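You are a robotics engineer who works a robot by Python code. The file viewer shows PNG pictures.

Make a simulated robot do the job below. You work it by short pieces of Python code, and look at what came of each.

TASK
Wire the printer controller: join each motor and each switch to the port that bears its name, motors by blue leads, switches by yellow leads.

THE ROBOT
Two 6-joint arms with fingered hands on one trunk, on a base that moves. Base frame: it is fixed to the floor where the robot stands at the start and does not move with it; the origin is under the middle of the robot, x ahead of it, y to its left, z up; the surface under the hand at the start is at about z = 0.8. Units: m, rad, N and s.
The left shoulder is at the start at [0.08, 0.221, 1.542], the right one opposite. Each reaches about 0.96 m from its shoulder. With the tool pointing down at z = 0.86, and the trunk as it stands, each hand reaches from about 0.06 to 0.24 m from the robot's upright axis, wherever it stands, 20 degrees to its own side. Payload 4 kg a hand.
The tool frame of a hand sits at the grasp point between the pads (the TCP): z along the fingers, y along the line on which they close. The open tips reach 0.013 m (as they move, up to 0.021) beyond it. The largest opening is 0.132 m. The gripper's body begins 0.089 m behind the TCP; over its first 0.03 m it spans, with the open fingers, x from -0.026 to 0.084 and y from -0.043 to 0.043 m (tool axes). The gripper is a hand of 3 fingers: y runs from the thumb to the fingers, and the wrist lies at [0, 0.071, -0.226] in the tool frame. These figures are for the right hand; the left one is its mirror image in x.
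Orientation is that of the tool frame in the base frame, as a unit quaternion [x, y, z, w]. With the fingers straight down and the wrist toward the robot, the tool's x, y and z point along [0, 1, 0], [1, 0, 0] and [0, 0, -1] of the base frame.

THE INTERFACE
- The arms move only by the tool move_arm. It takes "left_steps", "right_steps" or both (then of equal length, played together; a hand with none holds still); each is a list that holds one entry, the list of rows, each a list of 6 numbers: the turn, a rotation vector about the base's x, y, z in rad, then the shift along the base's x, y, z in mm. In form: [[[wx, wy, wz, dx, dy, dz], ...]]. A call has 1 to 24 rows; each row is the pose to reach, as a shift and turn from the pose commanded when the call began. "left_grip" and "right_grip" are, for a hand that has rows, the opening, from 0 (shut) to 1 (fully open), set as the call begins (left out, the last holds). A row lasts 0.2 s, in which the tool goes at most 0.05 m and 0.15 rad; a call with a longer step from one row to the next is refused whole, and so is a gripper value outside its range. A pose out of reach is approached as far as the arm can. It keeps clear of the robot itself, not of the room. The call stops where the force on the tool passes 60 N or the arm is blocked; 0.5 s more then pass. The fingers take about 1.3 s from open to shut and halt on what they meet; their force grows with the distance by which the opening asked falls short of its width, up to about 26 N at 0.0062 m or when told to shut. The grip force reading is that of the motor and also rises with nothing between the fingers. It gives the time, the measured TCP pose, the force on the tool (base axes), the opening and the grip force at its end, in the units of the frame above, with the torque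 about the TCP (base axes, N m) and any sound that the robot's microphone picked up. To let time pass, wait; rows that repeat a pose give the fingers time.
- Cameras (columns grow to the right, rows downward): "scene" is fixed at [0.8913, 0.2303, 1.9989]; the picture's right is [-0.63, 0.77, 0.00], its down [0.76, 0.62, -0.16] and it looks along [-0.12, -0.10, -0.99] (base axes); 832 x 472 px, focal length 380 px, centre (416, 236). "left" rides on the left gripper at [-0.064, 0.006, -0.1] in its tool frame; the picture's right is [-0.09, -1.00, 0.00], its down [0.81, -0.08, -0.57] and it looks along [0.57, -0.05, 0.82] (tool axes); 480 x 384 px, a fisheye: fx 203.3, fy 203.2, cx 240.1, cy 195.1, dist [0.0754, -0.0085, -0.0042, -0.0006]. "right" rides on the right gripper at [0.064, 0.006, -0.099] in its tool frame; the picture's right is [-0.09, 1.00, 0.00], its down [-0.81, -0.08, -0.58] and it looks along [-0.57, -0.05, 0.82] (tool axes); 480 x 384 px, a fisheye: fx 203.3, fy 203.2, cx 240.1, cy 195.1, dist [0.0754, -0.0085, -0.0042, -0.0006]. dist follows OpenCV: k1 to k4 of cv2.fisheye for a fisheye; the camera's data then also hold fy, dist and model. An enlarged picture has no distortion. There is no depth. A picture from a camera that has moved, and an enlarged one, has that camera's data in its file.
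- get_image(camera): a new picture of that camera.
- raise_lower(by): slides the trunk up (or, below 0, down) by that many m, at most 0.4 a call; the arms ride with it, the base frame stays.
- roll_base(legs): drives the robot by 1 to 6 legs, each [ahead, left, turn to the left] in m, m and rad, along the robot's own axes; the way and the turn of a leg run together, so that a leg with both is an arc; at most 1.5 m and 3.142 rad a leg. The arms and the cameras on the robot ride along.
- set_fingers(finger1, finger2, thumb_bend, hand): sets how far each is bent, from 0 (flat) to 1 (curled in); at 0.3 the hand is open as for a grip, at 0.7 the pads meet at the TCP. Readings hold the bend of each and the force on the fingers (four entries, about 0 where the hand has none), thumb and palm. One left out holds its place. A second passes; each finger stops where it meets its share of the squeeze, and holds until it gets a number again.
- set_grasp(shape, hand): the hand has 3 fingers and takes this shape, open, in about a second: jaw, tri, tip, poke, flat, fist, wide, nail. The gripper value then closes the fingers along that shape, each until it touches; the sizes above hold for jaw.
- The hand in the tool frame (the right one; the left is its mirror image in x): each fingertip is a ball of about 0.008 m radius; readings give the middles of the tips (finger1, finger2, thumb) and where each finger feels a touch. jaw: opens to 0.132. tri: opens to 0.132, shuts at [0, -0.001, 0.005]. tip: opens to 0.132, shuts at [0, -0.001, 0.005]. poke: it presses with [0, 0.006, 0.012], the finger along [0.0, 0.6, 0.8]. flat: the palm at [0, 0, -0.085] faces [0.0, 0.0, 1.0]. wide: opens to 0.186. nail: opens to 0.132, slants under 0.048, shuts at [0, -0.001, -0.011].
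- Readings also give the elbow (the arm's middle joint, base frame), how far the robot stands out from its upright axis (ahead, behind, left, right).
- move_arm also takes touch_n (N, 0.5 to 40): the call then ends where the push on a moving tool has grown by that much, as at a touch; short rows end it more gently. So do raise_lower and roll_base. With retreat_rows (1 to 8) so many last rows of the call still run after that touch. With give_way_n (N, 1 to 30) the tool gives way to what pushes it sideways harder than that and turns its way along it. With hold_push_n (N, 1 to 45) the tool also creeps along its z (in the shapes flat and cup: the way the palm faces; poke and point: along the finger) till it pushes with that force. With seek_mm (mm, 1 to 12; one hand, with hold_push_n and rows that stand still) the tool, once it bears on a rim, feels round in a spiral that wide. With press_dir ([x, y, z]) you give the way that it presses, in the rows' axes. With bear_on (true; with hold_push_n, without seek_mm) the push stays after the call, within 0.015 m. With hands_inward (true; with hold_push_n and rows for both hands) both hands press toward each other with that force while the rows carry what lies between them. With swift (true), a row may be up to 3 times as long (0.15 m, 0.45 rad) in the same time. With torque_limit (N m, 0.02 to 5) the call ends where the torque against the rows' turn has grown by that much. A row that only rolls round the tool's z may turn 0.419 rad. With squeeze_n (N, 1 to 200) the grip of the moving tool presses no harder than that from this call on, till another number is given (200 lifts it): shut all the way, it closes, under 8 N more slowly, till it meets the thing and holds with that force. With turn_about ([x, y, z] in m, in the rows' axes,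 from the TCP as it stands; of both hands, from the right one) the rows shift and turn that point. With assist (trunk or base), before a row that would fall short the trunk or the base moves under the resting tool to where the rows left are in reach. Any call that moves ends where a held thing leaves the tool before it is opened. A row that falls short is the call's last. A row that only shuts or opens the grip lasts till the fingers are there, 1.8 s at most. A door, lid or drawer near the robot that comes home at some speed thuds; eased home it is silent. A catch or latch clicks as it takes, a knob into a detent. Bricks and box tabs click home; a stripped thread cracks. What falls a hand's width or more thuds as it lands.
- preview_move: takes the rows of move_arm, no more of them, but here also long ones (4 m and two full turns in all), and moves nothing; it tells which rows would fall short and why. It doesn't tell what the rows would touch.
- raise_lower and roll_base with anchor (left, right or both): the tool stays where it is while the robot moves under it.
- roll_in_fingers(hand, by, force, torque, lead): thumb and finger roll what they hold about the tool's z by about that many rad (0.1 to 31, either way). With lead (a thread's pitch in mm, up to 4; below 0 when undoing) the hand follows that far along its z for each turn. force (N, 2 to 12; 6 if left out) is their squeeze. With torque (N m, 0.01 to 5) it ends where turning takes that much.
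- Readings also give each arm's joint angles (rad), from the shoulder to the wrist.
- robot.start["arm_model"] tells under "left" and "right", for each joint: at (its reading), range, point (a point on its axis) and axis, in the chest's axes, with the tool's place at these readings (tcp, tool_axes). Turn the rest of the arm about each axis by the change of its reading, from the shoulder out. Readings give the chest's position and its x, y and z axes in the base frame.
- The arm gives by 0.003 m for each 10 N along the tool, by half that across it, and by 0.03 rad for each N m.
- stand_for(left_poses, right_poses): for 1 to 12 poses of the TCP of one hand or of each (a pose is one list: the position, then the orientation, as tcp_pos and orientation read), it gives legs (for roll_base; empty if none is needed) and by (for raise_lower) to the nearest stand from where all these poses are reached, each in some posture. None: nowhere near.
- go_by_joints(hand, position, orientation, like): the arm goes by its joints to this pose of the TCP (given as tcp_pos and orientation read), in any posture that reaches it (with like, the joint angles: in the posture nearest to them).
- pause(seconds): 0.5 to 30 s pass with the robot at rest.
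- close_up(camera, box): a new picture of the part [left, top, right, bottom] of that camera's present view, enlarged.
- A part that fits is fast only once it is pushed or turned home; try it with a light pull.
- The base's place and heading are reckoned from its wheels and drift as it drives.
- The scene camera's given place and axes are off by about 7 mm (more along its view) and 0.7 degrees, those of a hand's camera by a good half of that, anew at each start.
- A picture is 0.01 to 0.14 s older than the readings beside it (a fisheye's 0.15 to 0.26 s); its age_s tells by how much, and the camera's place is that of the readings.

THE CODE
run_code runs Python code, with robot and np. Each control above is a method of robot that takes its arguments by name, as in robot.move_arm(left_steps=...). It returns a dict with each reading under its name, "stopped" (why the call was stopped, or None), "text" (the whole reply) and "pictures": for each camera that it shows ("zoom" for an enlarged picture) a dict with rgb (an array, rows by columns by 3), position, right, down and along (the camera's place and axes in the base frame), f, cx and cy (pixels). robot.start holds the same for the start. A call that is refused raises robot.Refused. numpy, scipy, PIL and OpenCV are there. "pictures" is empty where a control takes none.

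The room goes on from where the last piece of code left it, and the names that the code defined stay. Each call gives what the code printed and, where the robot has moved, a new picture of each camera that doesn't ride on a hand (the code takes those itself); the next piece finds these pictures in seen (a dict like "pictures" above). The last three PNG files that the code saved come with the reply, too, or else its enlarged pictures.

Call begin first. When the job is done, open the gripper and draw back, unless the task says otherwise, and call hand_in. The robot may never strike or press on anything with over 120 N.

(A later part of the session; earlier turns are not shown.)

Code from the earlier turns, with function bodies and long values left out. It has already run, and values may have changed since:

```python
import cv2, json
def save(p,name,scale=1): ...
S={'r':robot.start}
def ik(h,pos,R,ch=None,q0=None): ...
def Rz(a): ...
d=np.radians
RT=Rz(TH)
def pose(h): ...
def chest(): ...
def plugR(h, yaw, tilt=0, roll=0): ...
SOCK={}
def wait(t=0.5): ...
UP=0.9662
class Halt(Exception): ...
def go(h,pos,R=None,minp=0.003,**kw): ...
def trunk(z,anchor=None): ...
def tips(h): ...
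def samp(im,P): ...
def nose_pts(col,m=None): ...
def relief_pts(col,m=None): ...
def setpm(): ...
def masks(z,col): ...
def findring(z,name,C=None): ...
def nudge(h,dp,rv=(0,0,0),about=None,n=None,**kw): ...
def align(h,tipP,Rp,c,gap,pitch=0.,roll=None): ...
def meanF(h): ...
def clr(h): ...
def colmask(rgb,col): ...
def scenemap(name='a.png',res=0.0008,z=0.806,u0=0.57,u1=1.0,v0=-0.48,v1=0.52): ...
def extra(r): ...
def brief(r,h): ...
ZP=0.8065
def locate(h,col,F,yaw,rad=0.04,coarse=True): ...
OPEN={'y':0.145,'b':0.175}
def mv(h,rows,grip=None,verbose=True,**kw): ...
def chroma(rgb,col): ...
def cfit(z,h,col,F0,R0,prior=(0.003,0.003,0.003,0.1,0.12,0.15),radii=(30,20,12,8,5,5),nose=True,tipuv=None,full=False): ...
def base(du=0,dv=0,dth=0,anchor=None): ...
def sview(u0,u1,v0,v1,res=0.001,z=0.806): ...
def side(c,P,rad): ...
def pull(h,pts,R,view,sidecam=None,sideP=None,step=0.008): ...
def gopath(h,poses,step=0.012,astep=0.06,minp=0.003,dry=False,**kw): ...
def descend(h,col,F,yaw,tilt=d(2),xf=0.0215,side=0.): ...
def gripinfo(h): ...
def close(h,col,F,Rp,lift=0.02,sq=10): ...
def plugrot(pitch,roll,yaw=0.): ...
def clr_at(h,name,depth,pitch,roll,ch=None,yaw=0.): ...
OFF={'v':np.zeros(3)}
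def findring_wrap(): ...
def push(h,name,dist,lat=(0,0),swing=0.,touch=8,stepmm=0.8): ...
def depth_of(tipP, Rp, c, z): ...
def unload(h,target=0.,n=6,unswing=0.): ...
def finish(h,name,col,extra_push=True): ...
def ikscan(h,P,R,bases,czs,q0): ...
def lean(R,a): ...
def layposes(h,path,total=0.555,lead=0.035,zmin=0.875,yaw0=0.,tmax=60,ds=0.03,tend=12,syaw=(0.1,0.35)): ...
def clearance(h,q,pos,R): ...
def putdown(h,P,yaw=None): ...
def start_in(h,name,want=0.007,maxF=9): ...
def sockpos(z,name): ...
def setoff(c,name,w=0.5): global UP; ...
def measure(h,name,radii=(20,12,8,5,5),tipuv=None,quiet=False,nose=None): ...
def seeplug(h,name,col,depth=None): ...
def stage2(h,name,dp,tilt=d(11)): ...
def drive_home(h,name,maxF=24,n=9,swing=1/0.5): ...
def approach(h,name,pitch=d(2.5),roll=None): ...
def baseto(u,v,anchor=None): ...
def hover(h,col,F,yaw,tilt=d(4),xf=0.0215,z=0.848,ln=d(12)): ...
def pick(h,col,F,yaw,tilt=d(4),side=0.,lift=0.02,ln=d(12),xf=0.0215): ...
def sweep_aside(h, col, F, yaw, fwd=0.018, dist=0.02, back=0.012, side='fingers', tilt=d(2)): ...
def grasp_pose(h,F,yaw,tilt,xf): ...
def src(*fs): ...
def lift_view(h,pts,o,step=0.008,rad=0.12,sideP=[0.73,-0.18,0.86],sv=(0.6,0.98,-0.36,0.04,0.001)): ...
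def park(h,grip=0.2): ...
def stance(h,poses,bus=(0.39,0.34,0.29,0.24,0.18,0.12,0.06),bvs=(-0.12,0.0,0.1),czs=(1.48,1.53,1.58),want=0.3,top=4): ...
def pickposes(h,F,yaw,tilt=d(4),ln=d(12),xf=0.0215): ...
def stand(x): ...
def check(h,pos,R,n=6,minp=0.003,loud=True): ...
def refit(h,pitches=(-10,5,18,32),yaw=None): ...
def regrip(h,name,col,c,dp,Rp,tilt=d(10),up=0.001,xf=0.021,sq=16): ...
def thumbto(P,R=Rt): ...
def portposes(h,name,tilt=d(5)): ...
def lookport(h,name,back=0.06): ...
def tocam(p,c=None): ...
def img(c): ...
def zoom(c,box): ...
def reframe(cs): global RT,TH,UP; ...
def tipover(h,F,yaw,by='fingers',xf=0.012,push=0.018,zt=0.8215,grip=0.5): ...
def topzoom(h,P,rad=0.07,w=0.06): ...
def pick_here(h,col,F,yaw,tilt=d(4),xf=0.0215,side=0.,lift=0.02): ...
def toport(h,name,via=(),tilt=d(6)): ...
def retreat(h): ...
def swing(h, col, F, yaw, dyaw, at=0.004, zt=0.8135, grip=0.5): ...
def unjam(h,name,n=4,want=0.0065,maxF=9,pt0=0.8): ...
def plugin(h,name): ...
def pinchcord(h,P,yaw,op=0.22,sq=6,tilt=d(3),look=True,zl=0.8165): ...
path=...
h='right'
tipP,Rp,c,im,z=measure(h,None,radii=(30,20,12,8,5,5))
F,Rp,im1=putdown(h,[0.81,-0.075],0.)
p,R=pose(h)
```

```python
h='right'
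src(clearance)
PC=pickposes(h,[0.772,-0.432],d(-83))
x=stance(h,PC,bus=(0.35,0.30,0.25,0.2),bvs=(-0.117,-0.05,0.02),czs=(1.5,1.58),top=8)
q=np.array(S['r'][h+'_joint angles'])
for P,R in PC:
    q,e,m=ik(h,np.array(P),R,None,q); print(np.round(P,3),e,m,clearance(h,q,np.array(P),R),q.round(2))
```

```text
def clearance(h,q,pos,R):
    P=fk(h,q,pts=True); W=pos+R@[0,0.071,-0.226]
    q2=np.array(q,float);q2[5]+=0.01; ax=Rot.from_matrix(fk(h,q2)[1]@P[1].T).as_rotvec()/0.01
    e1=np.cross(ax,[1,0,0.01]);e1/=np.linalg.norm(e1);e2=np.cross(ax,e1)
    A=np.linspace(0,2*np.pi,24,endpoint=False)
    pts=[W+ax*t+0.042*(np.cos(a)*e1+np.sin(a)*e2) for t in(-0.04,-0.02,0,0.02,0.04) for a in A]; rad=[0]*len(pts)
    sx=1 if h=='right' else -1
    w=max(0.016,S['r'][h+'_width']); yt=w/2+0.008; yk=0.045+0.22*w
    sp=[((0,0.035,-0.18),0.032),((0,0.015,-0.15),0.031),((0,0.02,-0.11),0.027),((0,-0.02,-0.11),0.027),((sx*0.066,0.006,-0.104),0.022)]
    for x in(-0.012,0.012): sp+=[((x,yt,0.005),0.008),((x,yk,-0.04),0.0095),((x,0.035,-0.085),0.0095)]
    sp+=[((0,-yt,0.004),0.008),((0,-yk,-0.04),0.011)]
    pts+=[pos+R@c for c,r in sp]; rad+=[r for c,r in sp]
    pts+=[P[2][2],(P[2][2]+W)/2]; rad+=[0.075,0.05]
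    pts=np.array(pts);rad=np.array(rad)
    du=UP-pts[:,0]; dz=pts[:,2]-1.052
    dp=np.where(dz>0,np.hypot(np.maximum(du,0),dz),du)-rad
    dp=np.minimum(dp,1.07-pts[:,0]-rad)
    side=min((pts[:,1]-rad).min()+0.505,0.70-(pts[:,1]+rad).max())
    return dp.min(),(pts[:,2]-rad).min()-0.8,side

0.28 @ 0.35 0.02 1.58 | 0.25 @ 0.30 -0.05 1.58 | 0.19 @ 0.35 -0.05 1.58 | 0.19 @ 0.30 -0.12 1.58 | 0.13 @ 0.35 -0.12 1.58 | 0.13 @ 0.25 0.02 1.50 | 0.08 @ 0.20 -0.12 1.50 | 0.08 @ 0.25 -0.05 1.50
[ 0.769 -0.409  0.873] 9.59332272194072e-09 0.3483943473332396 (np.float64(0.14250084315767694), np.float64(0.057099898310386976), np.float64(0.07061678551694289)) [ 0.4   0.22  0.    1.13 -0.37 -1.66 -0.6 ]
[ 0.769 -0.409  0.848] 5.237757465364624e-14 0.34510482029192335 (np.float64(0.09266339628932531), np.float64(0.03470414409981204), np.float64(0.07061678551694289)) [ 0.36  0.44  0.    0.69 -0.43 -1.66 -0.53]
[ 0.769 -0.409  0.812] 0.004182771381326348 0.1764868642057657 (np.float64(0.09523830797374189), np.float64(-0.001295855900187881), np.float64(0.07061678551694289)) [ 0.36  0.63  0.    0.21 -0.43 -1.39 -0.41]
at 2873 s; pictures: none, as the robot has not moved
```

```python
x=stance(h,PC,bus=(0.36,0.33,0.30),bvs=(-0.02,0.02,0.06),czs=(1.50,1.53,1.555,1.58),top=10,want=0.28)
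x2=stance(h,[(SOCK['dLIMIT']+[-0.02,0,0.006],plugR(h,d(8),d(11),0.03)),(SOCK['dLIMIT']+[-0.06,0,0.006],plugR(h,d(8),d(4),0.03))],bus=(0.36,0.33,0.30),bvs=(-0.02,0.02,0.06),czs=(1.48,1.50,1.53),top=10,want=0.28)
```

```text
0.30 @ 0.33 0.02 1.58 | 0.29 @ 0.30 -0.02 1.58 | 0.31 @ 0.30 0.06 1.55 | 0.31 @ 0.33 0.06 1.58 | 0.33 @ 0.36 0.06 1.58
0.60 @ 0.30 0.02 1.53 | 0.74 @ 0.30 0.02 1.50 | 0.68 @ 0.30 0.02 1.48 | 0.78 @ 0.33 0.02 1.53 | 0.59 @ 0.30 0.06 1.53 | 0.58 @ 0.30 -0.02 1.53 | 0.69 @ 0.33 0.02 1.50 | 0.82 @ 0.33 0.06 1.53 | 0.79 @ 0.30 0.06 1.50 | 0.73 @ 0.33 -0.02 1.53
at 2873 s; pictures: none, as the robot has not moved
```

```python
h='right'
p,R=pose(h); go(h,[0.78,-0.16,0.92],plugR(h,d(-10),d(14)),step=0.03)
baseto(0.34,0.04); print(chest()[0])
go(h,[0.77,-0.33,0.90],lean(plugR(h,d(-70),d(4)),d(14)),step=0.03,astep=0.12)
F,yaw,im0=hover(h,'y',[0.772,-0.432],d(-83))
save(np.hstack([im0,cv2.resize(np.rot90(img(h)['rgb'],2),(600,480))]),'a.png',1.0); print(clr(h),S['r']['right_elbow'])
```

```text
base [0.3392 0.0394 1.5783]  
[0.3392 0.0394 1.5783]
  plug [ 0.776  -0.4238  0.8064] [-77.6  -0.5   0.1] res 0.46 n 224
[0.09   0.0349 0.07  ] [0.5792, -0.1535, 1.2274]
at 2882 s; pictures: scene, a.png
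```

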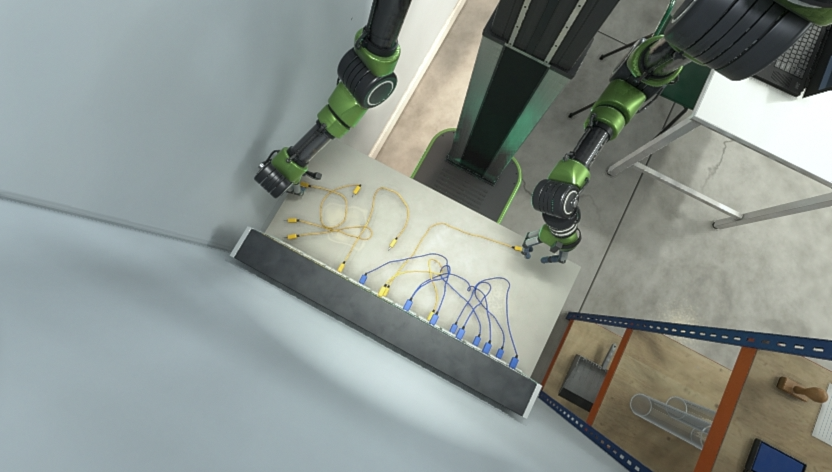

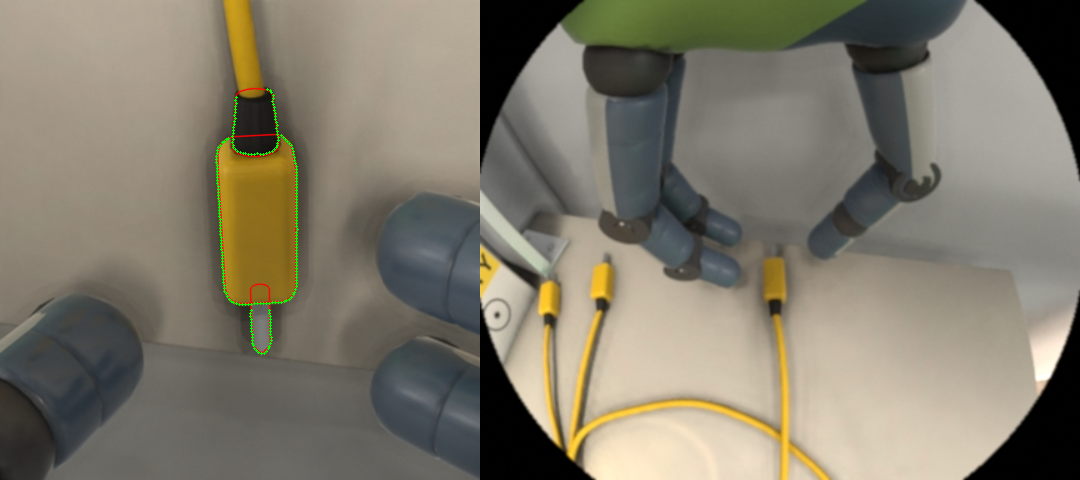

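```python
col='y'
F,Rp,im1=descend(h,col,F,yaw,tilt=d(4))
if tips(h)[:,2].min()>0.8125: save(np.hstack([im0,im1]),'a.png',0.8); raise Halt('stopped high')
tipP,Rp,c,im2,z=close(h,col,F,Rp)
save(np.hstack([im1,im2]),'a.png',0.8)
```

```text
plug [ 0.7739 -0.4237  0.8066] [-77.7   0.2  -2.4] res 0.27 n 228
right pos [ 0.7684 -0.4024  0.8159] F [-0.1  0.  -0.5] w 0.0190 g 0.1 stop=stopped in row 16 (right hand): the force on the tool change 
  tip heights [0.8104 0.8116 0.8109] ff [0.5, 0.1, 0.1, 0.0, 1.4, 0.0] F [ 0.5 -0.3  2.4]
  plug [ 0.773  -0.423   0.8066] [-77.8   0.3  -1.9] res 0.33 n 223
  plug front in tool [-21.2  -3.1  10. ] tips y [ 0.0175  0.0182 -0.0188]
front-tcp [  5.1 -20.   -7.8] ypr [-79.    2.2  -7.3] res 0.41 n 140
  w 0.0086 ff [4.4 5.4 9.8] tips in plug frame [[-33.4, 7.7, 4.0], [-10.4, 11.3, 5.4], [-18.4, -13.4, 3.2]]
at 2893 s; pictures: scene, a.png
```

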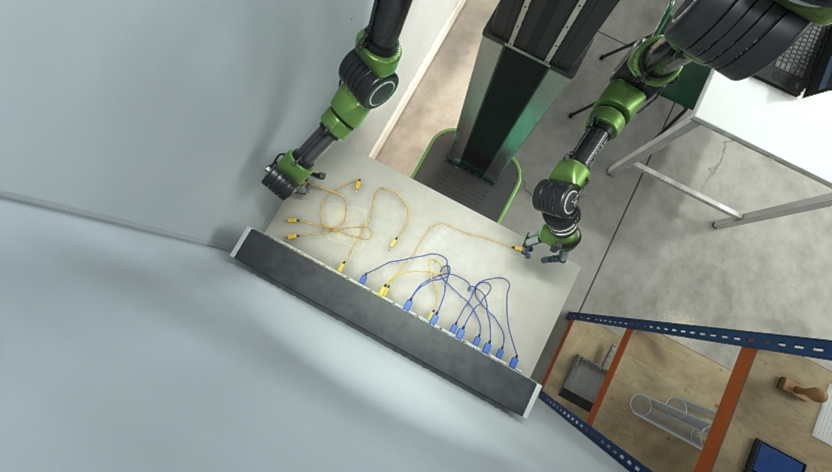

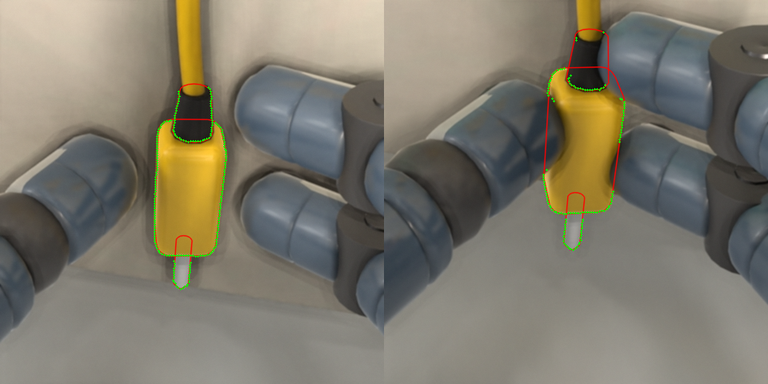

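```python
h='right'
r=gopath(h,[([0.775,-0.39,0.90],lean(plugR(h,d(-65),d(4)),d(14))),([0.80,-0.35,0.96],lean(plugR(h,d(-30),d(4)),d(18))),([0.85,-0.30,0.97],plugR(h,d(0),d(18),0.03))],step=0.007,astep=0.07,touch_n=3); wait(0.6)
print(pose(h)[0],S['r']['right_width'])
save(np.hstack([cv2.resize(sview(0.58,0.98,-0.46,0.06,0.0008),(624,480)),cv2.resize(np.rot90(img(h)['rgb'],2),(600,480))]),'a.png',1.0)
```

```text
[ 0.8517 -0.2988  0.9711] 0.0086
at 2903 s; pictures: scene, a.png
```

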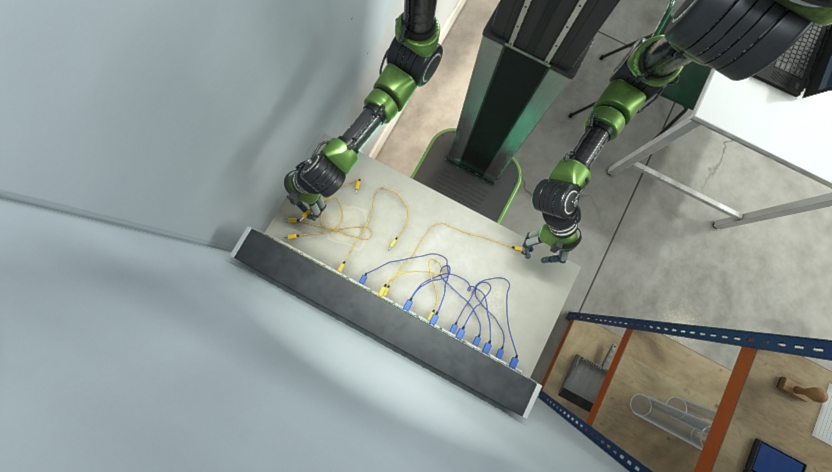

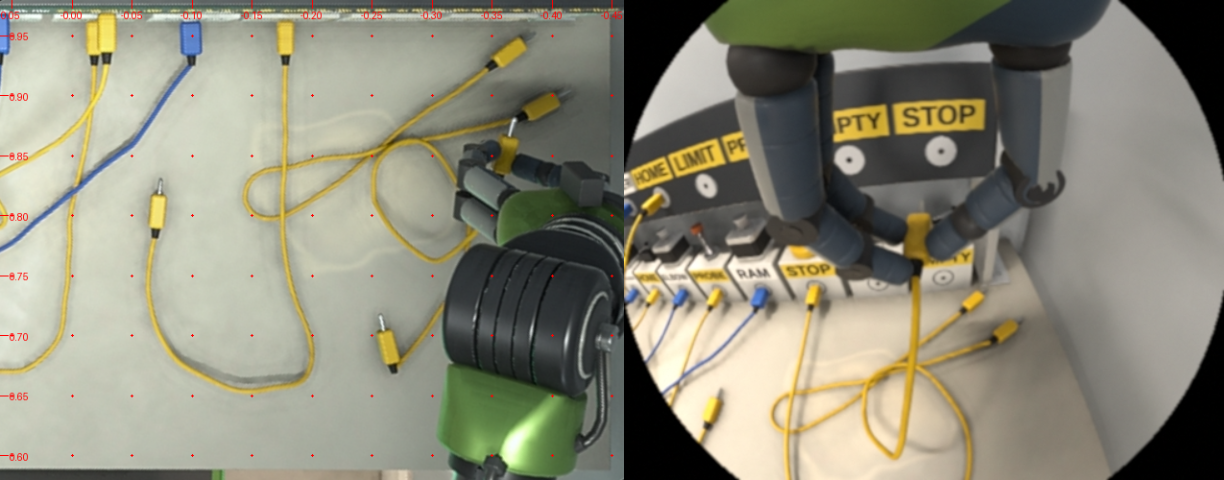

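```python
h='right'
r=gopath(h,[([0.875,-0.235,0.96],plugR(h,d(8),d(16),0.03)),([0.885,-0.245,0.865],plugR(h,d(8),d(8),0.03))],step=0.007,astep=0.07,touch_n=3)
trunk(1.50,'right'); wait(0.6)
tipP,Rp,c,im,z=measure(h,None,radii=(30,20,12,8,5,5)); gripinfo(h); print(pose('left')[0],clr(h))
save(np.hstack([im,cv2.resize(np.rot90(img(h)['rgb'],2),(600,480))]),'a.png',1.0)
```

```text
front-tcp [22.4  0.6 -7.3] ypr [-1.5  6.6 -4.1] res 0.59 n 149
  w 0.0086 ff [4.3 5.5 9.6] tips in plug frame [[-34.6, 7.8, 5.0], [-11.7, 12.4, 6.9], [-19.5, -13.2, 5.0]]
[0.675  0.3056 0.926 ] [0.0652 0.0508 0.2002]
at 2913 s; pictures: scene, a.png
```

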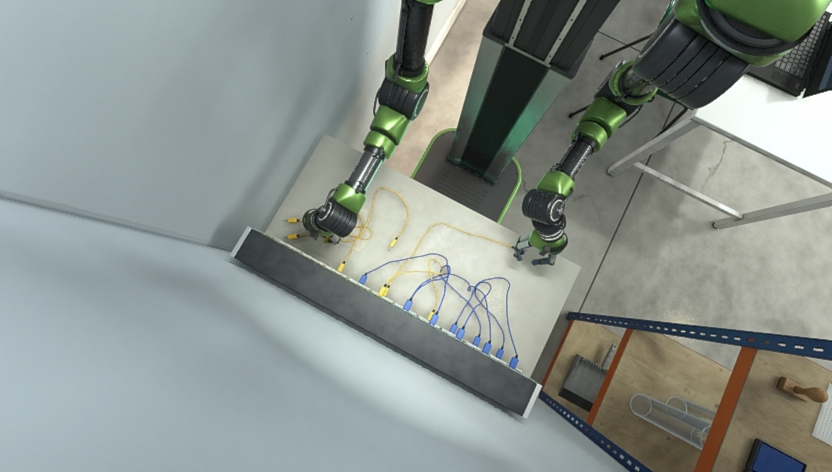

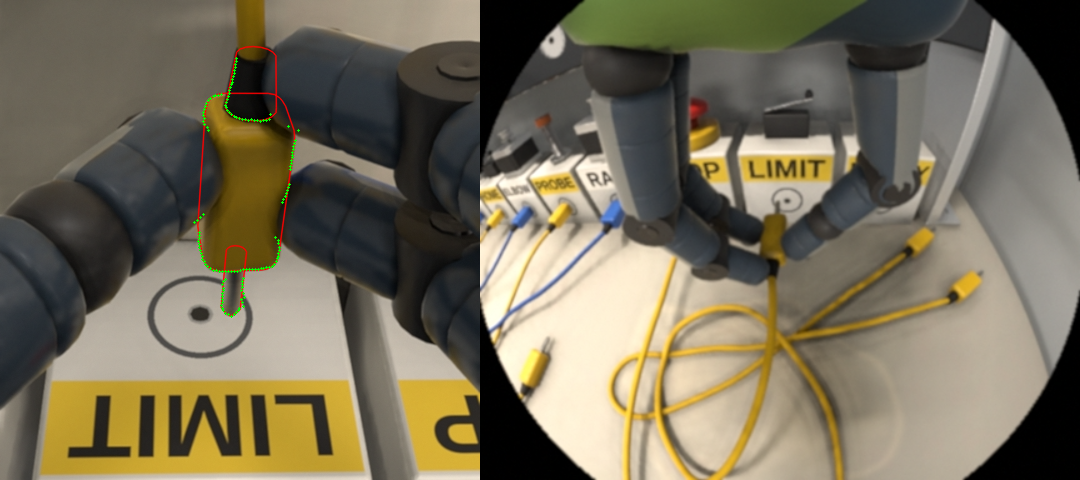

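```python
plugin('right','dLIMIT')
```

```text
front-tcp [20.7  3.2 -8.3] ypr [-0.1  1.4 -4.8] res 0.51 n 143 | ring r 12.18 n 116 off [-3.   4.8 -1.1] | tip-sock [-12.6   2.    1.8]
front-tcp [22.3  2.7 -8.3] ypr [-0.1  0.9 -2.8] res 0.46 n 154 | ring r 11.93 n 113 off [-2.2  4.2  0.2] | tip-sock [-4.1  0.1  0. ]
  F [-2.1 -1.2  0.3] clear 7.8
  depth 3.2 ypr [-0.6  2.1 -2.8] tip-sock [ 2.2 -0.5  1.1]
  F [-5.1 -0.5  0.1] clear 5.3
  depth 4.8 ypr [ 0.3  2.7 -3.3] tip-sock [ 3.8 -0.5  1.2]
  F [-2.4  1.1  0.3] clear 3.0
  depth 7.3 ypr [-0.3  2.4 -2.8] tip-sock [ 6.7 -0.6  0.9]
  in socket: depth 7.4 of 14.1 ypr [ 0.5  2.1 -2.8] res 0.36 ring n 94
  in socket: depth 7.4 of 14.1 ypr [ 0.5  1.8 -2.3] res 0.36 ring n 93
  regrip error [-0.2  1.1  1. ]
  F after closing [-0.3 -0.2  0.7]
  w 0.0095 ff [ 7.7  7.  14.4] tips in plug frame [[-35.0, 8.7, -0.2], [-10.8, 11.7, 4.0], [-19.3, -13.9, 1.6]]
  F [-5.2  0.4 -0.2] clear 9.5
  depth 7.7 ypr [-1.3  2.4 -4.1] snap False
  F [-8.3  0.9 -0.3] clear 8.9
  depth 8.9 ypr [-0.6  2.4 -4.1] snap False
  F [-10.5   1.4   0.8] clear 8.2
  depth 9.5 ypr [-0.6  2.6 -4.1] snap False
['heard: snap']
  F [-9.   0.1 -0.2] clear 5.5
  depth 12.6 ypr [-1.5  2.5 -4.4] snap True
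  F [-8.9 -0.  -1.1] clear 2.4
  depth 13.8 ypr [-1.1  1.7 -4.1] snap False
  pull test [ 3.5  1.  -0.6]
  in socket: depth 14.1 of 14.1 ypr [-0.6 -0.  -5. ] res 0.44 ring n 81
at 2955 s; pictures: scene, a.png
```

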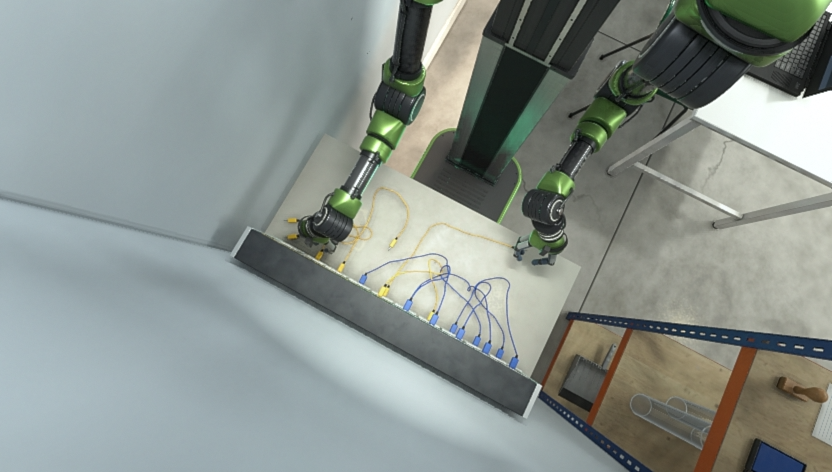

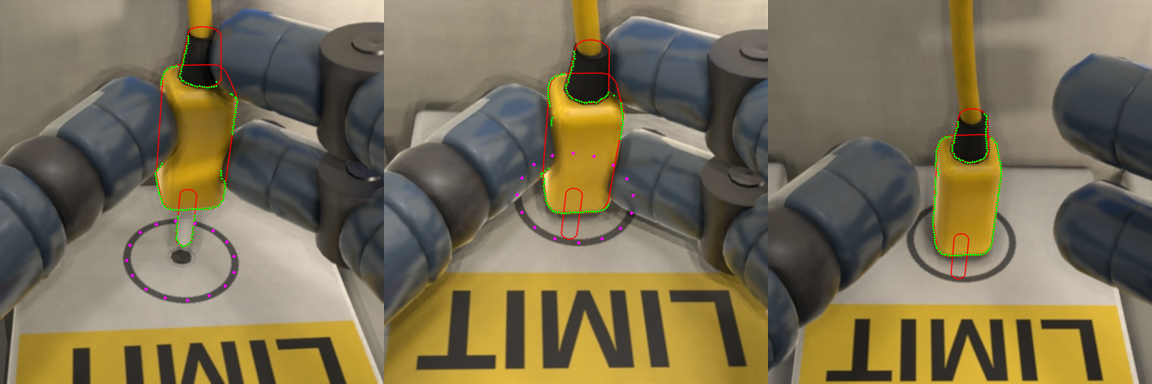

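```python
h='right'; print(OFF,UP)
p,R=pose(h); go(h,[0.86,p[1],0.93],R,step=0.02)
go(h,[0.70,-0.40,0.96],plugR(h,0,d(25)),step=0.03)
A=sview(0.57,1.0,-0.48,0.05,0.0005); save(A,'a.png')
```

```text
{'v': array([-0.0025,  0.0042, -0.0008])} 0.963737267984591
at 2959 s; pictures: scene, a.png
```

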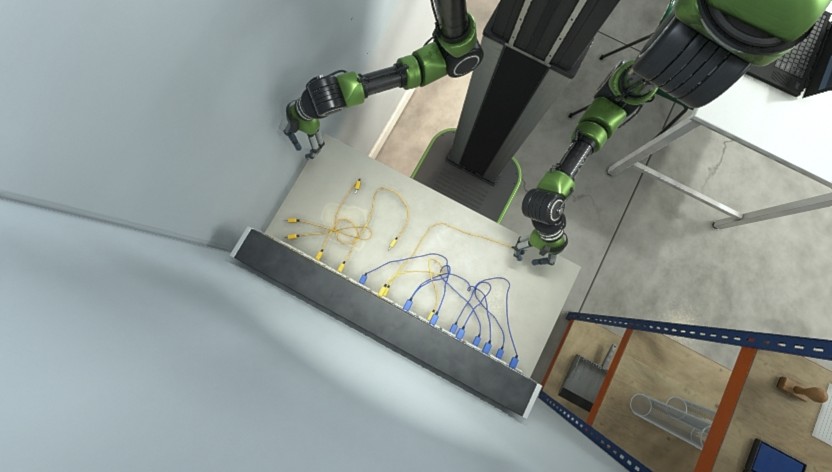

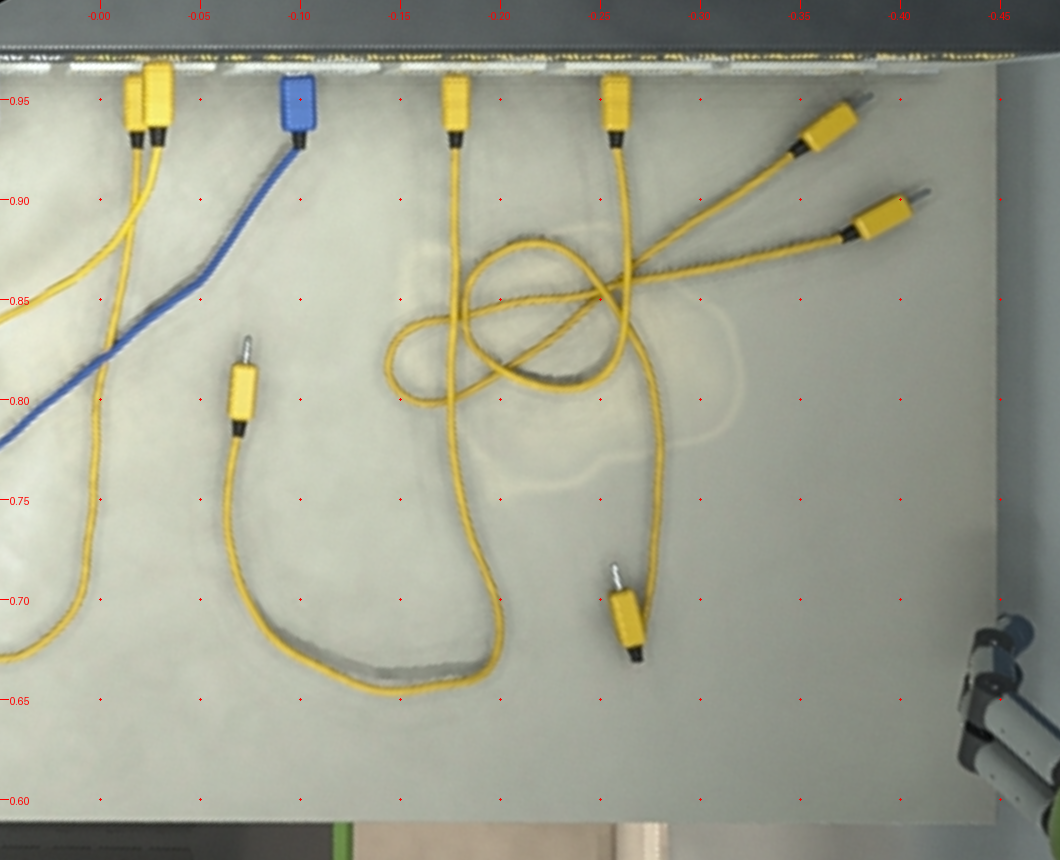

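```python
h='right'; q0=np.array(S['r'][h+'_joint angles'])
Ff=np.array([0.898,-0.403,ZP])+OFF['v']*[1,1,0]
for ch in [(0.34,0.04,1.50),(0.30,0.04,1.45),(0.34,-0.05,1.45)]:
  for yaw in (-62,-50,-40):
    out=[]
    for tl,ln in [(4,0),(8,0),(8,4),(12,0),(12,4)]:
        P,R=grasp_pose(h,Ff,d(-62),d(tl),0.018); R=lean(plugR(h,d(yaw+8),d(tl),0.03),d(ln)); P[2]=0.816
        q,e,m=ik(h,P,R,(np.array(ch),np.eye(3)),q0)
        S0=S['r']; S['r']=dict(S0,**{'chest position':RT@np.array(ch),'chest axes':RT.T}); c=clearance(h,q,P,R); S['r']=S0
        out.append('t%d l%d: %.0f (m %.2f e %.0f)'%(tl,ln,c[0]*1000,m,e*1000))
    print(ch,yaw,' | '.join(out))
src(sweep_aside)
```

```text
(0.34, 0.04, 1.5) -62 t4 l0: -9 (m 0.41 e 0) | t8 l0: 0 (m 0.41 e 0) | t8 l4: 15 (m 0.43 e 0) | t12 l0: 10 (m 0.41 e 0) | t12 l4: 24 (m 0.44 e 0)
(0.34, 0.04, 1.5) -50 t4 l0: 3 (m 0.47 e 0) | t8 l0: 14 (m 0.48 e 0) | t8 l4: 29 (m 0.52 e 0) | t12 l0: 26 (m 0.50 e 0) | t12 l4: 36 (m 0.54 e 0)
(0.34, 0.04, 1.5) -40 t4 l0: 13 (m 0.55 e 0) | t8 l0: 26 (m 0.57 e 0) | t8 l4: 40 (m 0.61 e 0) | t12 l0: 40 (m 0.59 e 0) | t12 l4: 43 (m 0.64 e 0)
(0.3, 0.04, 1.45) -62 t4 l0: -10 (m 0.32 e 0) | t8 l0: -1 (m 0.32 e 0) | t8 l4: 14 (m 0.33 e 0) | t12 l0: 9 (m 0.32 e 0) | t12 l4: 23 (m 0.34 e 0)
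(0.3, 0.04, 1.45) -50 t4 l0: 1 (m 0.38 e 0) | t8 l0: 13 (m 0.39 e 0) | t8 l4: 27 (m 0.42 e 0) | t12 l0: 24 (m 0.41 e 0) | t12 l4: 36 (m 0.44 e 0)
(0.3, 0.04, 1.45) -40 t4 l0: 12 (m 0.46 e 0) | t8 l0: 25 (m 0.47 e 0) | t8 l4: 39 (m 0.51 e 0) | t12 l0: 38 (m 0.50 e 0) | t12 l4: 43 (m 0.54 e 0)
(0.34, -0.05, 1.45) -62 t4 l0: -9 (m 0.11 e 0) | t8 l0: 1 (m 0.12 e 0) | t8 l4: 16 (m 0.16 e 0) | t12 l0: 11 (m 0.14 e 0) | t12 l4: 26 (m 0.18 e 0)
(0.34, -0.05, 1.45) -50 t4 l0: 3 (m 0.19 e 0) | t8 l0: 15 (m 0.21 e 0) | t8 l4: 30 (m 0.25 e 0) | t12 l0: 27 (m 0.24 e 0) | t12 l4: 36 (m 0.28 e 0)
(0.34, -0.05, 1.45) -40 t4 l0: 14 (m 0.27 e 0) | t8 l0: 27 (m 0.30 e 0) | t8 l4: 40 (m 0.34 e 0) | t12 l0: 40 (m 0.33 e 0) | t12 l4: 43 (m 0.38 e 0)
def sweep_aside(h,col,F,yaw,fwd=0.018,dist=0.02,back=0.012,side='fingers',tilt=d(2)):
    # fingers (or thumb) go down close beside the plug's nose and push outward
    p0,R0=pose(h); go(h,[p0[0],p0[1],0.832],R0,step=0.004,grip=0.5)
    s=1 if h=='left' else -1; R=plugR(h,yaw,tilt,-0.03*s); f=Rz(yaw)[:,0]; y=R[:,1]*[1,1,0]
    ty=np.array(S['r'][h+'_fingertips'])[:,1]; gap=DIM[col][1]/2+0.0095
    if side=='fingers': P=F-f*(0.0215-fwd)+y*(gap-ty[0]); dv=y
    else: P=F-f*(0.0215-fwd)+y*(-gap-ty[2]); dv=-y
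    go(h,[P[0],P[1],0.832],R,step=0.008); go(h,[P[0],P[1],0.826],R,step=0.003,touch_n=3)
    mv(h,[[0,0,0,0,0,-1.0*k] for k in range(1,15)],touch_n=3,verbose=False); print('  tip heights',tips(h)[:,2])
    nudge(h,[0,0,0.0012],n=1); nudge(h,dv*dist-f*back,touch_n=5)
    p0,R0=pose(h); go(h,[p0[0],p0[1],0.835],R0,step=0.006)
at 2959 s; pictures: none, as the robot has not moved
```

```python
h='right'; col='y'
R=lean(plugR(h,d(-52+8),d(6),0.03),d(2))
P,_=grasp_pose(h,Ff,d(-62),d(6),0.019)
go(h,[P[0]-0.02,P[1],0.88],lean(R,d(8)),grip=OPEN[col]+0.1,step=0.03,astep=0.12); go(h,[P[0],P[1],0.848],R,step=0.012,touch_n=3); wait(0.6)
F,Rp,im0=locate(h,col,Ff,d(-62)); print(clr(h))
save(np.hstack([im0,cv2.resize(np.rot90(img(h)['rgb'],2),(600,480))]),'a.png',1.0)
```

```text
plug [ 0.897  -0.3963  0.8065] [-61.6   0.1  -1.4] res 0.24 n 215
[0.0094 0.0335 0.0733]
at 2964 s; pictures: scene, a.png
```

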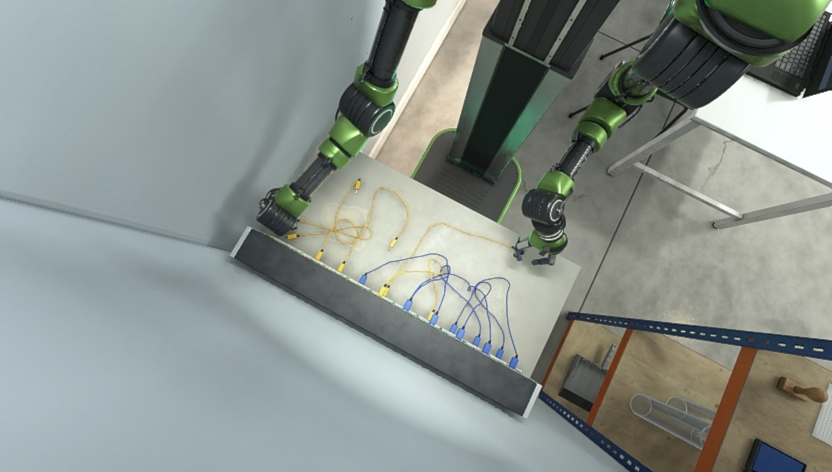

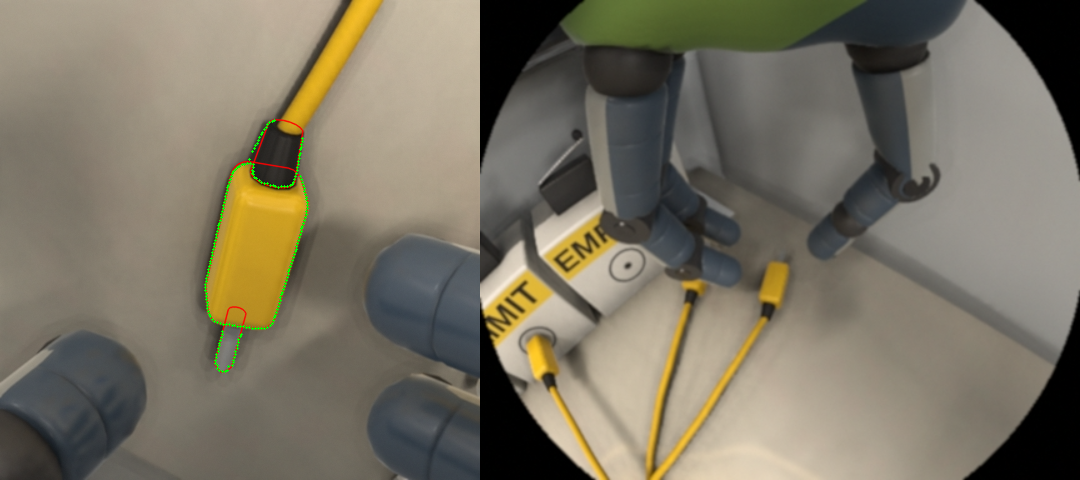

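```python
P,_=grasp_pose(h,F,d(-61.6),d(6),0.0195); P=P+R[:,1]*0.0015
go(h,[P[0],P[1],0.834],R,step=0.008,grip=OPEN[col]+0.01,touch_n=3); go(h,[P[0],P[1],0.8275],R,step=0.004,touch_n=3); wait(0.6)
F,Rp,im0=locate(h,col,F,d(-61.6),coarse=False,rad=0.037)
r=mv(h,[[0,0,0,0,0,-1.0*k] for k in range(1,21)],touch_n=3,verbose=False); mv(h,[[0,0,0,0,0,-0.6],[0,0,0,0,0,-1.2]],verbose=False)
print(tips(h)[:,2],S['r'][h+'_finger forces'],meanF(h),clr(h))
F,Rp,im1=locate(h,col,F,d(-61.6),coarse=False,rad=0.037)
save(np.hstack([im0,im1]),'a.png',1.0)
```

```text
plug [ 0.8983 -0.3955  0.8065] [-61.8   0.1  -1.9] res 0.25 n 219
right pos [ 0.8878 -0.3775  0.8172] F [-0.2 -0.7  0.3] w 0.0206 g 0.0 stop=stopped in row 13 (right hand): the force on the tool change 
[0.8107 0.8144 0.8111] [0.0, 0.1, 0.0, 0.1, 3.4, 0.0] [-1.7425  0.4937  3.3   ] [0.0128 0.003  0.0827]
  plug [ 0.8968 -0.3943  0.8064] [-61.8  -0.2  -1.6] res 0.40 n 212
at 2971 s; pictures: scene, a.png
```

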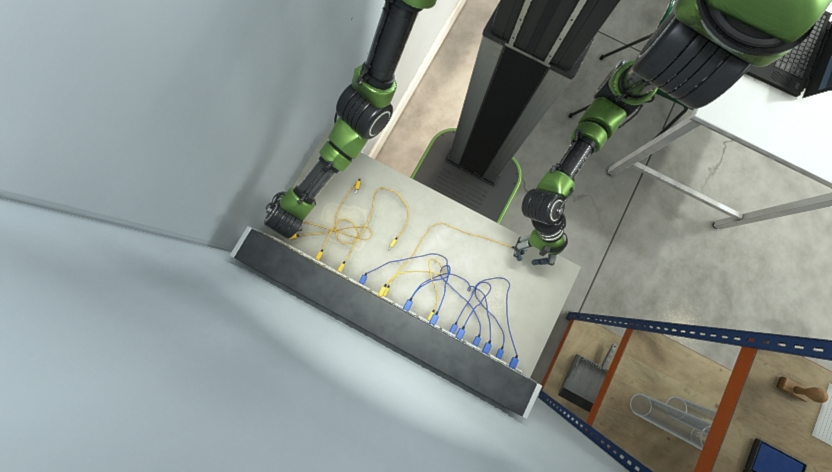

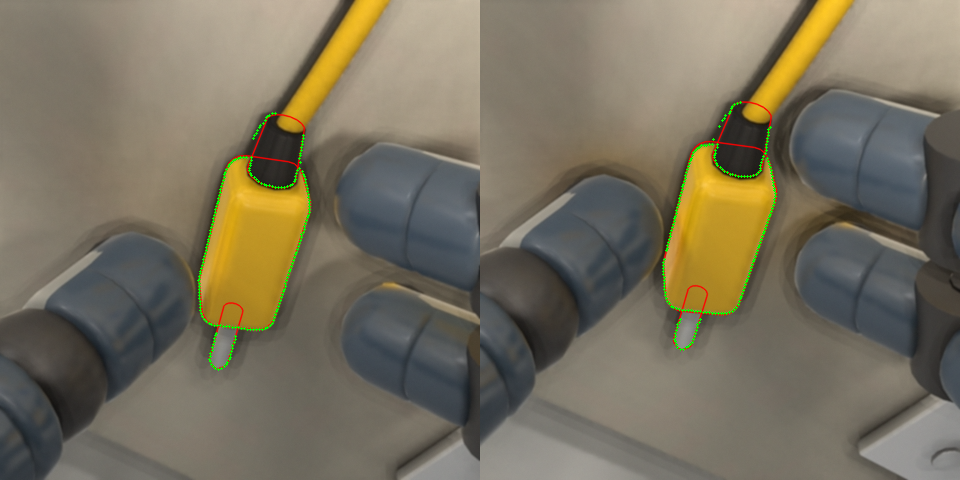

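```python
tipP,Rp,c,im2,z=close(h,col,F,Rp,lift=0.01)
save(im2,'a.png',1.0)
```

```text
front-tcp [ 11.9 -16.5  -8.9] ypr [-55.3   1.   -2.2] res 0.47 n 172
  w 0.0095 ff [3.3 3.  6.3] tips in plug frame [[-33.9, 9.7, 4.7], [-9.9, 12.9, 7.1], [-17.7, -11.8, 3.7]]
at 2974 s; pictures: scene, a.png
```

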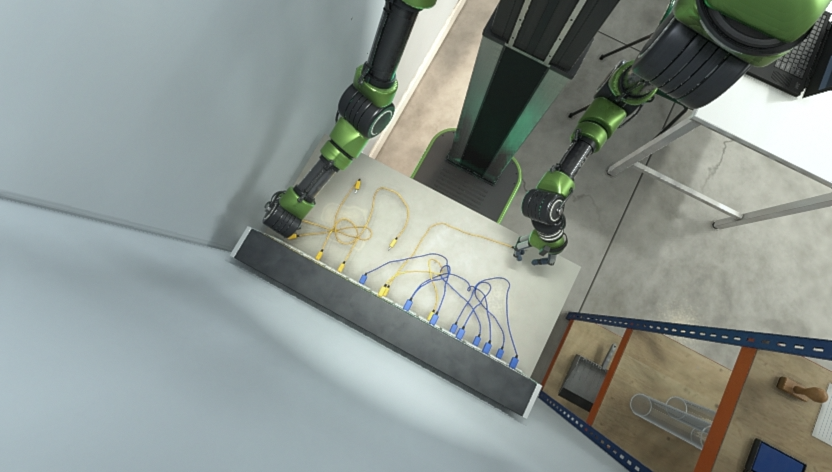

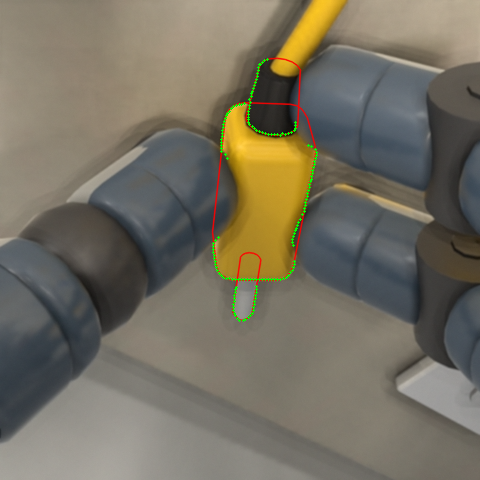

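```python
h='right'
p,R=pose(h); go(h,p+[-0.03,0,0.004],R,step=0.006,touch_n=3)
r=gopath(h,[([0.745,-0.375,0.835],plugR(h,d(-40),d(6),0.03))],step=0.007,astep=0.06,touch_n=3); wait(0.6)
tipP,Rp,c,im,z=measure(h,None,radii=(30,20,12,8,5,5)); gripinfo(h)
save(np.hstack([im,cv2.resize(sview(0.58,0.98,-0.46,-0.06,0.0008),(480,480)),cv2.resize(np.rot90(img(h)['rgb'],2),(600,480))]),'a.png',0.9)
```

```text
front-tcp [ 13.9 -15.3 -10.2] ypr [-51.5  -0.4  -4. ] res 0.46 n 159
  w 0.0095 ff [2.9 3.1 6.3] tips in plug frame [[-34.4, 8.4, 5.3], [-10.3, 11.5, 7.9], [-18.2, -13.2, 4.3]]
at 2981 s; pictures: scene, a.png
```

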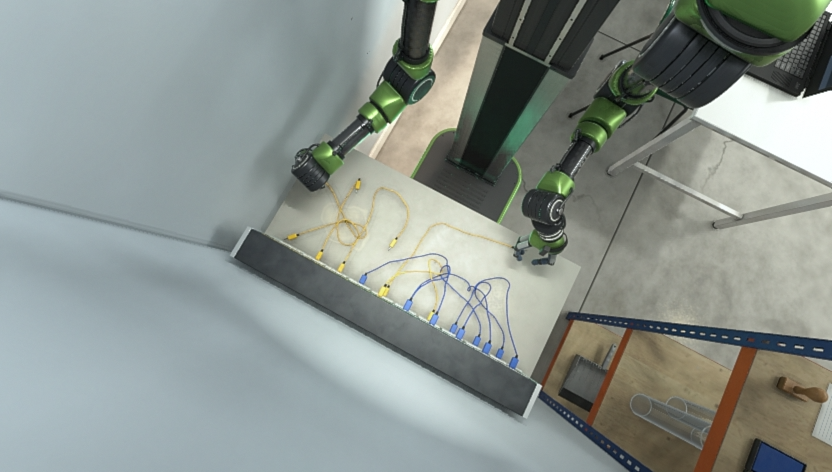

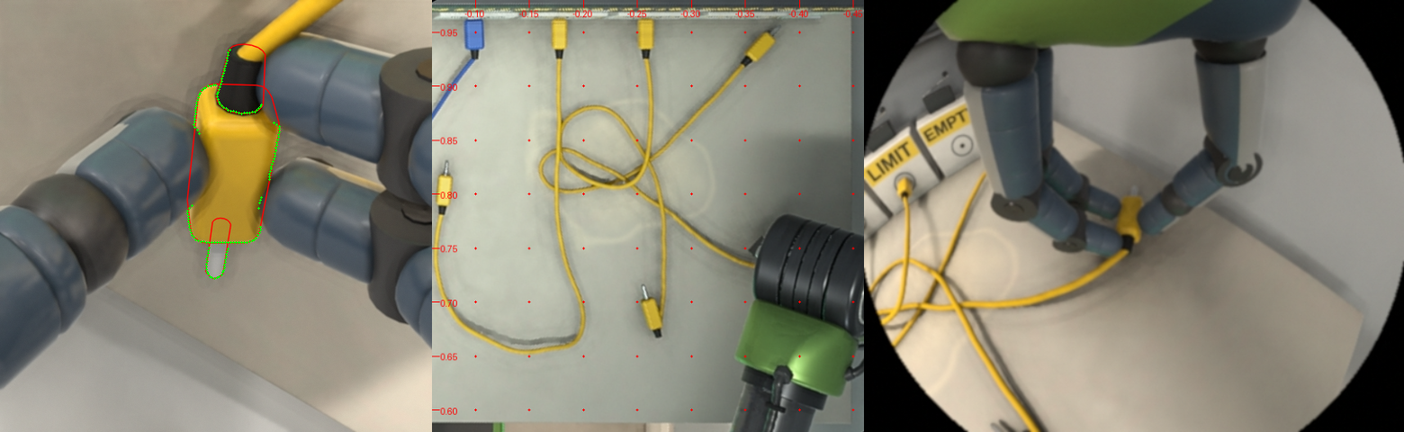

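```python
h='right'
F,Rp,im1=putdown(h,[0.765,-0.41],d(-88)); FF=(F,Rp)
p,R=pose(h); go(h,p+[0,0,0.035],lean(R,d(6)),step=0.015)
go(h,[0.86,-0.36,0.88],plugR(h,d(-10),d(14),0.03),step=0.03,astep=0.12,grip=0.3)
go(h,[0.915,-0.355,0.85],plugR(h,d(-10),d(12),0.03),step=0.012,touch_n=3); wait(0.6)
E,RpE,im2=locate(h,'y',np.array([0.945,-0.372,ZP])+OFF['v']*[1,1,0],d(-47)); print(clr(h))
save(np.hstack([im1,im2,cv2.resize(np.rot90(img(h)['rgb'],2),(600,480))]),'a.png',0.9)
```

```text
CHECK FAIL right [ 0.7622 -0.3887  0.8304] clear [0.1102 0.0166 0.0853] margin 0.14 q [ 0.35  0.12  0.    1.33 -0.49 -1.87 -0.57]
Traceback (most recent call last):
  File "code285", line 2, in <module>
    F,Rp,im1=putdown(h,[0.765,-0.41],d(-88)); FF=(F,Rp)
             ~~~~~~~^^^^^^^^^^^^^^^^^^^^^^^^
  File "code83", line 4, in putdown
    Pt,R=tcpfor(h,tip,Rt); go(h,Pt,R,step=0.008,touch_n=3)
                           ~~^^^^^^^^^^^^^^^^^^^^^^^^^^^^^
  File "code27", line 35, in go
    if not check(h,pos,R,minp=minp): raise Halt('check')
                                     ^^^^^^^^^^^^^^^^^^^
Halt: check
at 2981 s; pictures: none, as the robot has not moved
```

```python
h='right'
trunk(1.56,'right')
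F,Rp,im1=putdown(h,[0.765,-0.41],d(-85)); FF=(F,Rp)
p,R=pose(h); go(h,p+[0,0,0.035],lean(R,d(6)),step=0.015)
go(h,[0.86,-0.36,0.88],plugR(h,d(-10),d(14),0.03),step=0.03,astep=0.12,grip=0.3)
trunk(1.50,'right')
go(h,[0.915,-0.355,0.85],plugR(h,d(-10),d(12),0.03),step=0.012,touch_n=3); wait(0.6)
E,RpE,im2=locate(h,'y',np.array([0.945,-0.372,ZP])+OFF['v']*[1,1,0],d(-47)); print(clr(h))
save(np.hstack([im1,im2,cv2.resize(np.rot90(img(h)['rgb'],2),(600,480))]),'a.png',0.9)
```

```text
right pos [ 0.7596 -0.3895  0.8156] F [-0.5  0.7  0.4] w 0.0100 g 9.3 stop=stopped in row 14 (right hand): the force on the tool change 
  plug [ 0.7633 -0.4121  0.8066] [-85.8   0.5  -2.1] res 0.35 n 202
  plug [ 0.9453 -0.3656  0.8066] [-43.5   0.4  -1.6] res 0.42 n 205
[0.0242 0.0344 0.085 ]
at 2999 s; pictures: scene, a.png
```

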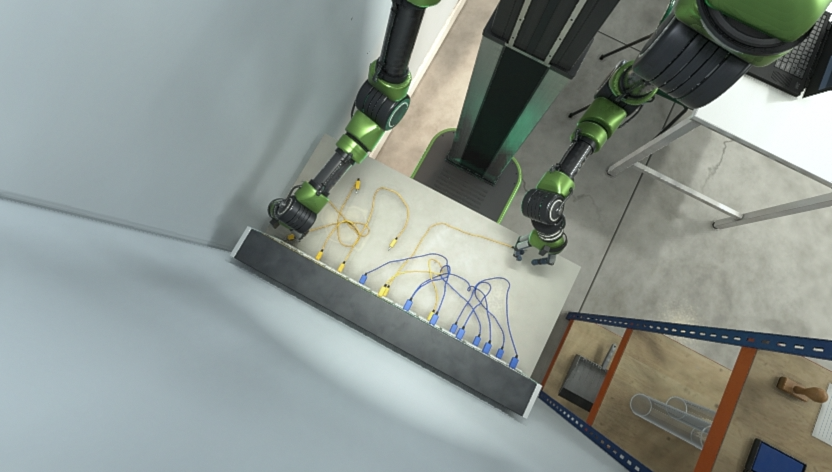

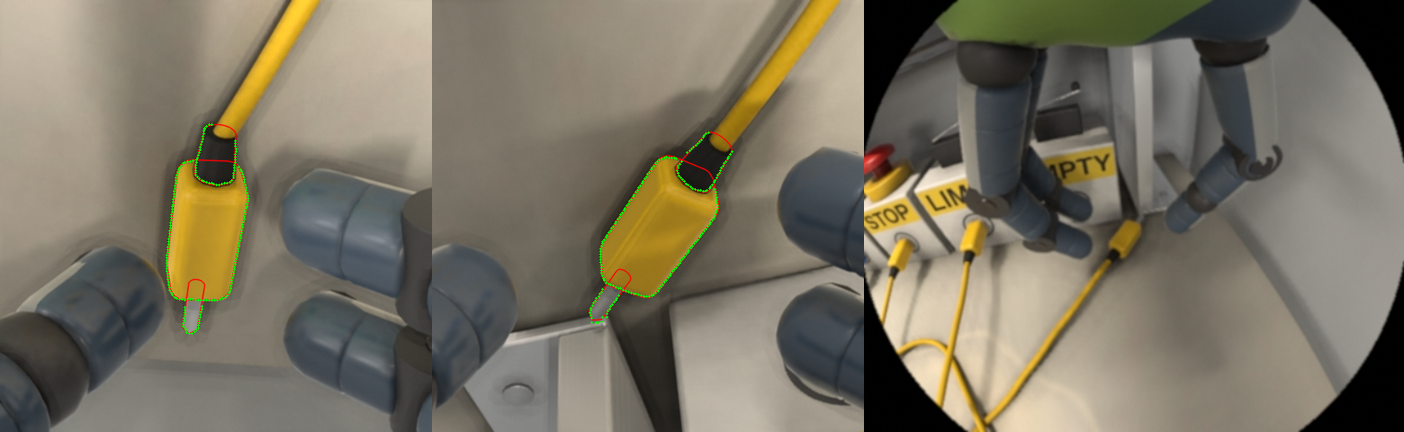

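```python
h='right'; q0=np.array(S['r'][h+'_joint angles'])
P0=E-Rz(d(-43.5))[:,0]*0.0205
for yaw in (-22,-16,-10,-4):
    out=[]
    for tl in (6,8,10,12):
        R=plugR(h,d(yaw),d(tl),0.03); P=P0.copy(); P[2]=0.817
        q,e,m=ik(h,P,R,None,q0); c=clearance(h,q,P,R); out.append('t%d: %.0f (m %.2f)'%(tl,c[0]*1000,m))
    print(yaw,' | '.join(out))
print(P0,OPEN)
```

```text
-22 t6: -11 (m 0.65) | t8: -4 (m 0.68) | t10: -0 (m 0.69) | t12: 1 (m 0.70)
-16 t6: -4 (m 0.71) | t8: 3 (m 0.73) | t10: 5 (m 0.74) | t12: 5 (m 0.76)
-10 t6: 3 (m 0.76) | t8: 8 (m 0.78) | t10: 8 (m 0.80) | t12: 8 (m 0.82)
-4 t6: 10 (m 0.80) | t8: 11 (m 0.84) | t10: 11 (m 0.86) | t12: 11 (m 0.88)
[ 0.9305 -0.3515  0.8066] {'y': 0.145, 'b': 0.175}
at 2999 s; pictures: none, as the robot has not moved
```

```python
h='right'; col='y'
R=plugR(h,d(-10),d(8),0.0); P=P0+[-0.0015,0,0]+R[:,1]*[1,1,0]*0.003
go(h,[P[0],P[1],0.836],R,step=0.006,grip=0.2,touch_n=3); go(h,[P[0],P[1],0.8275],R,step=0.004,touch_n=3); wait(0.6)
E,RpE,im0=locate(h,col,E,d(-43.5),coarse=False,rad=0.037)
r=mv(h,[[0,0,0,0,0,-1.0*k] for k in range(1,21)],touch_n=3,verbose=False); mv(h,[[0,0,0,0,0,-0.6]],verbose=False)
print(tips(h),S['r'][h+'_finger forces'],meanF(h),clr(h))
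E,RpE,im1=locate(h,col,E,d(-43.5),coarse=False,rad=0.037)
save(np.hstack([im0,im1]),'a.png',1.0)
```

```text
plug [ 0.9448 -0.3648  0.8065] [-43.4   0.2  -1.8] res 0.18 n 179
right pos [ 0.9301 -0.348   0.8169] F [0.7 0.9 1. ] w 0.0276 g 0.0 stop=stopped in row 13 (right hand): the force on the tool change 
[[ 0.923  -0.3255  0.8105]
 [ 0.9465 -0.3289  0.8145]
 [ 0.9262 -0.3696  0.813 ]] [1.3, 0.0, 0.0, 0.1, 0.1, 0.0] [-0.0492  0.3124  0.8   ] [0.0089 0.0025 0.0967]
  plug [ 0.9475 -0.3647  0.8066] [-40.9   0.5  -1.9] res 0.34 n 202
at 3006 s; pictures: scene, a.png
```

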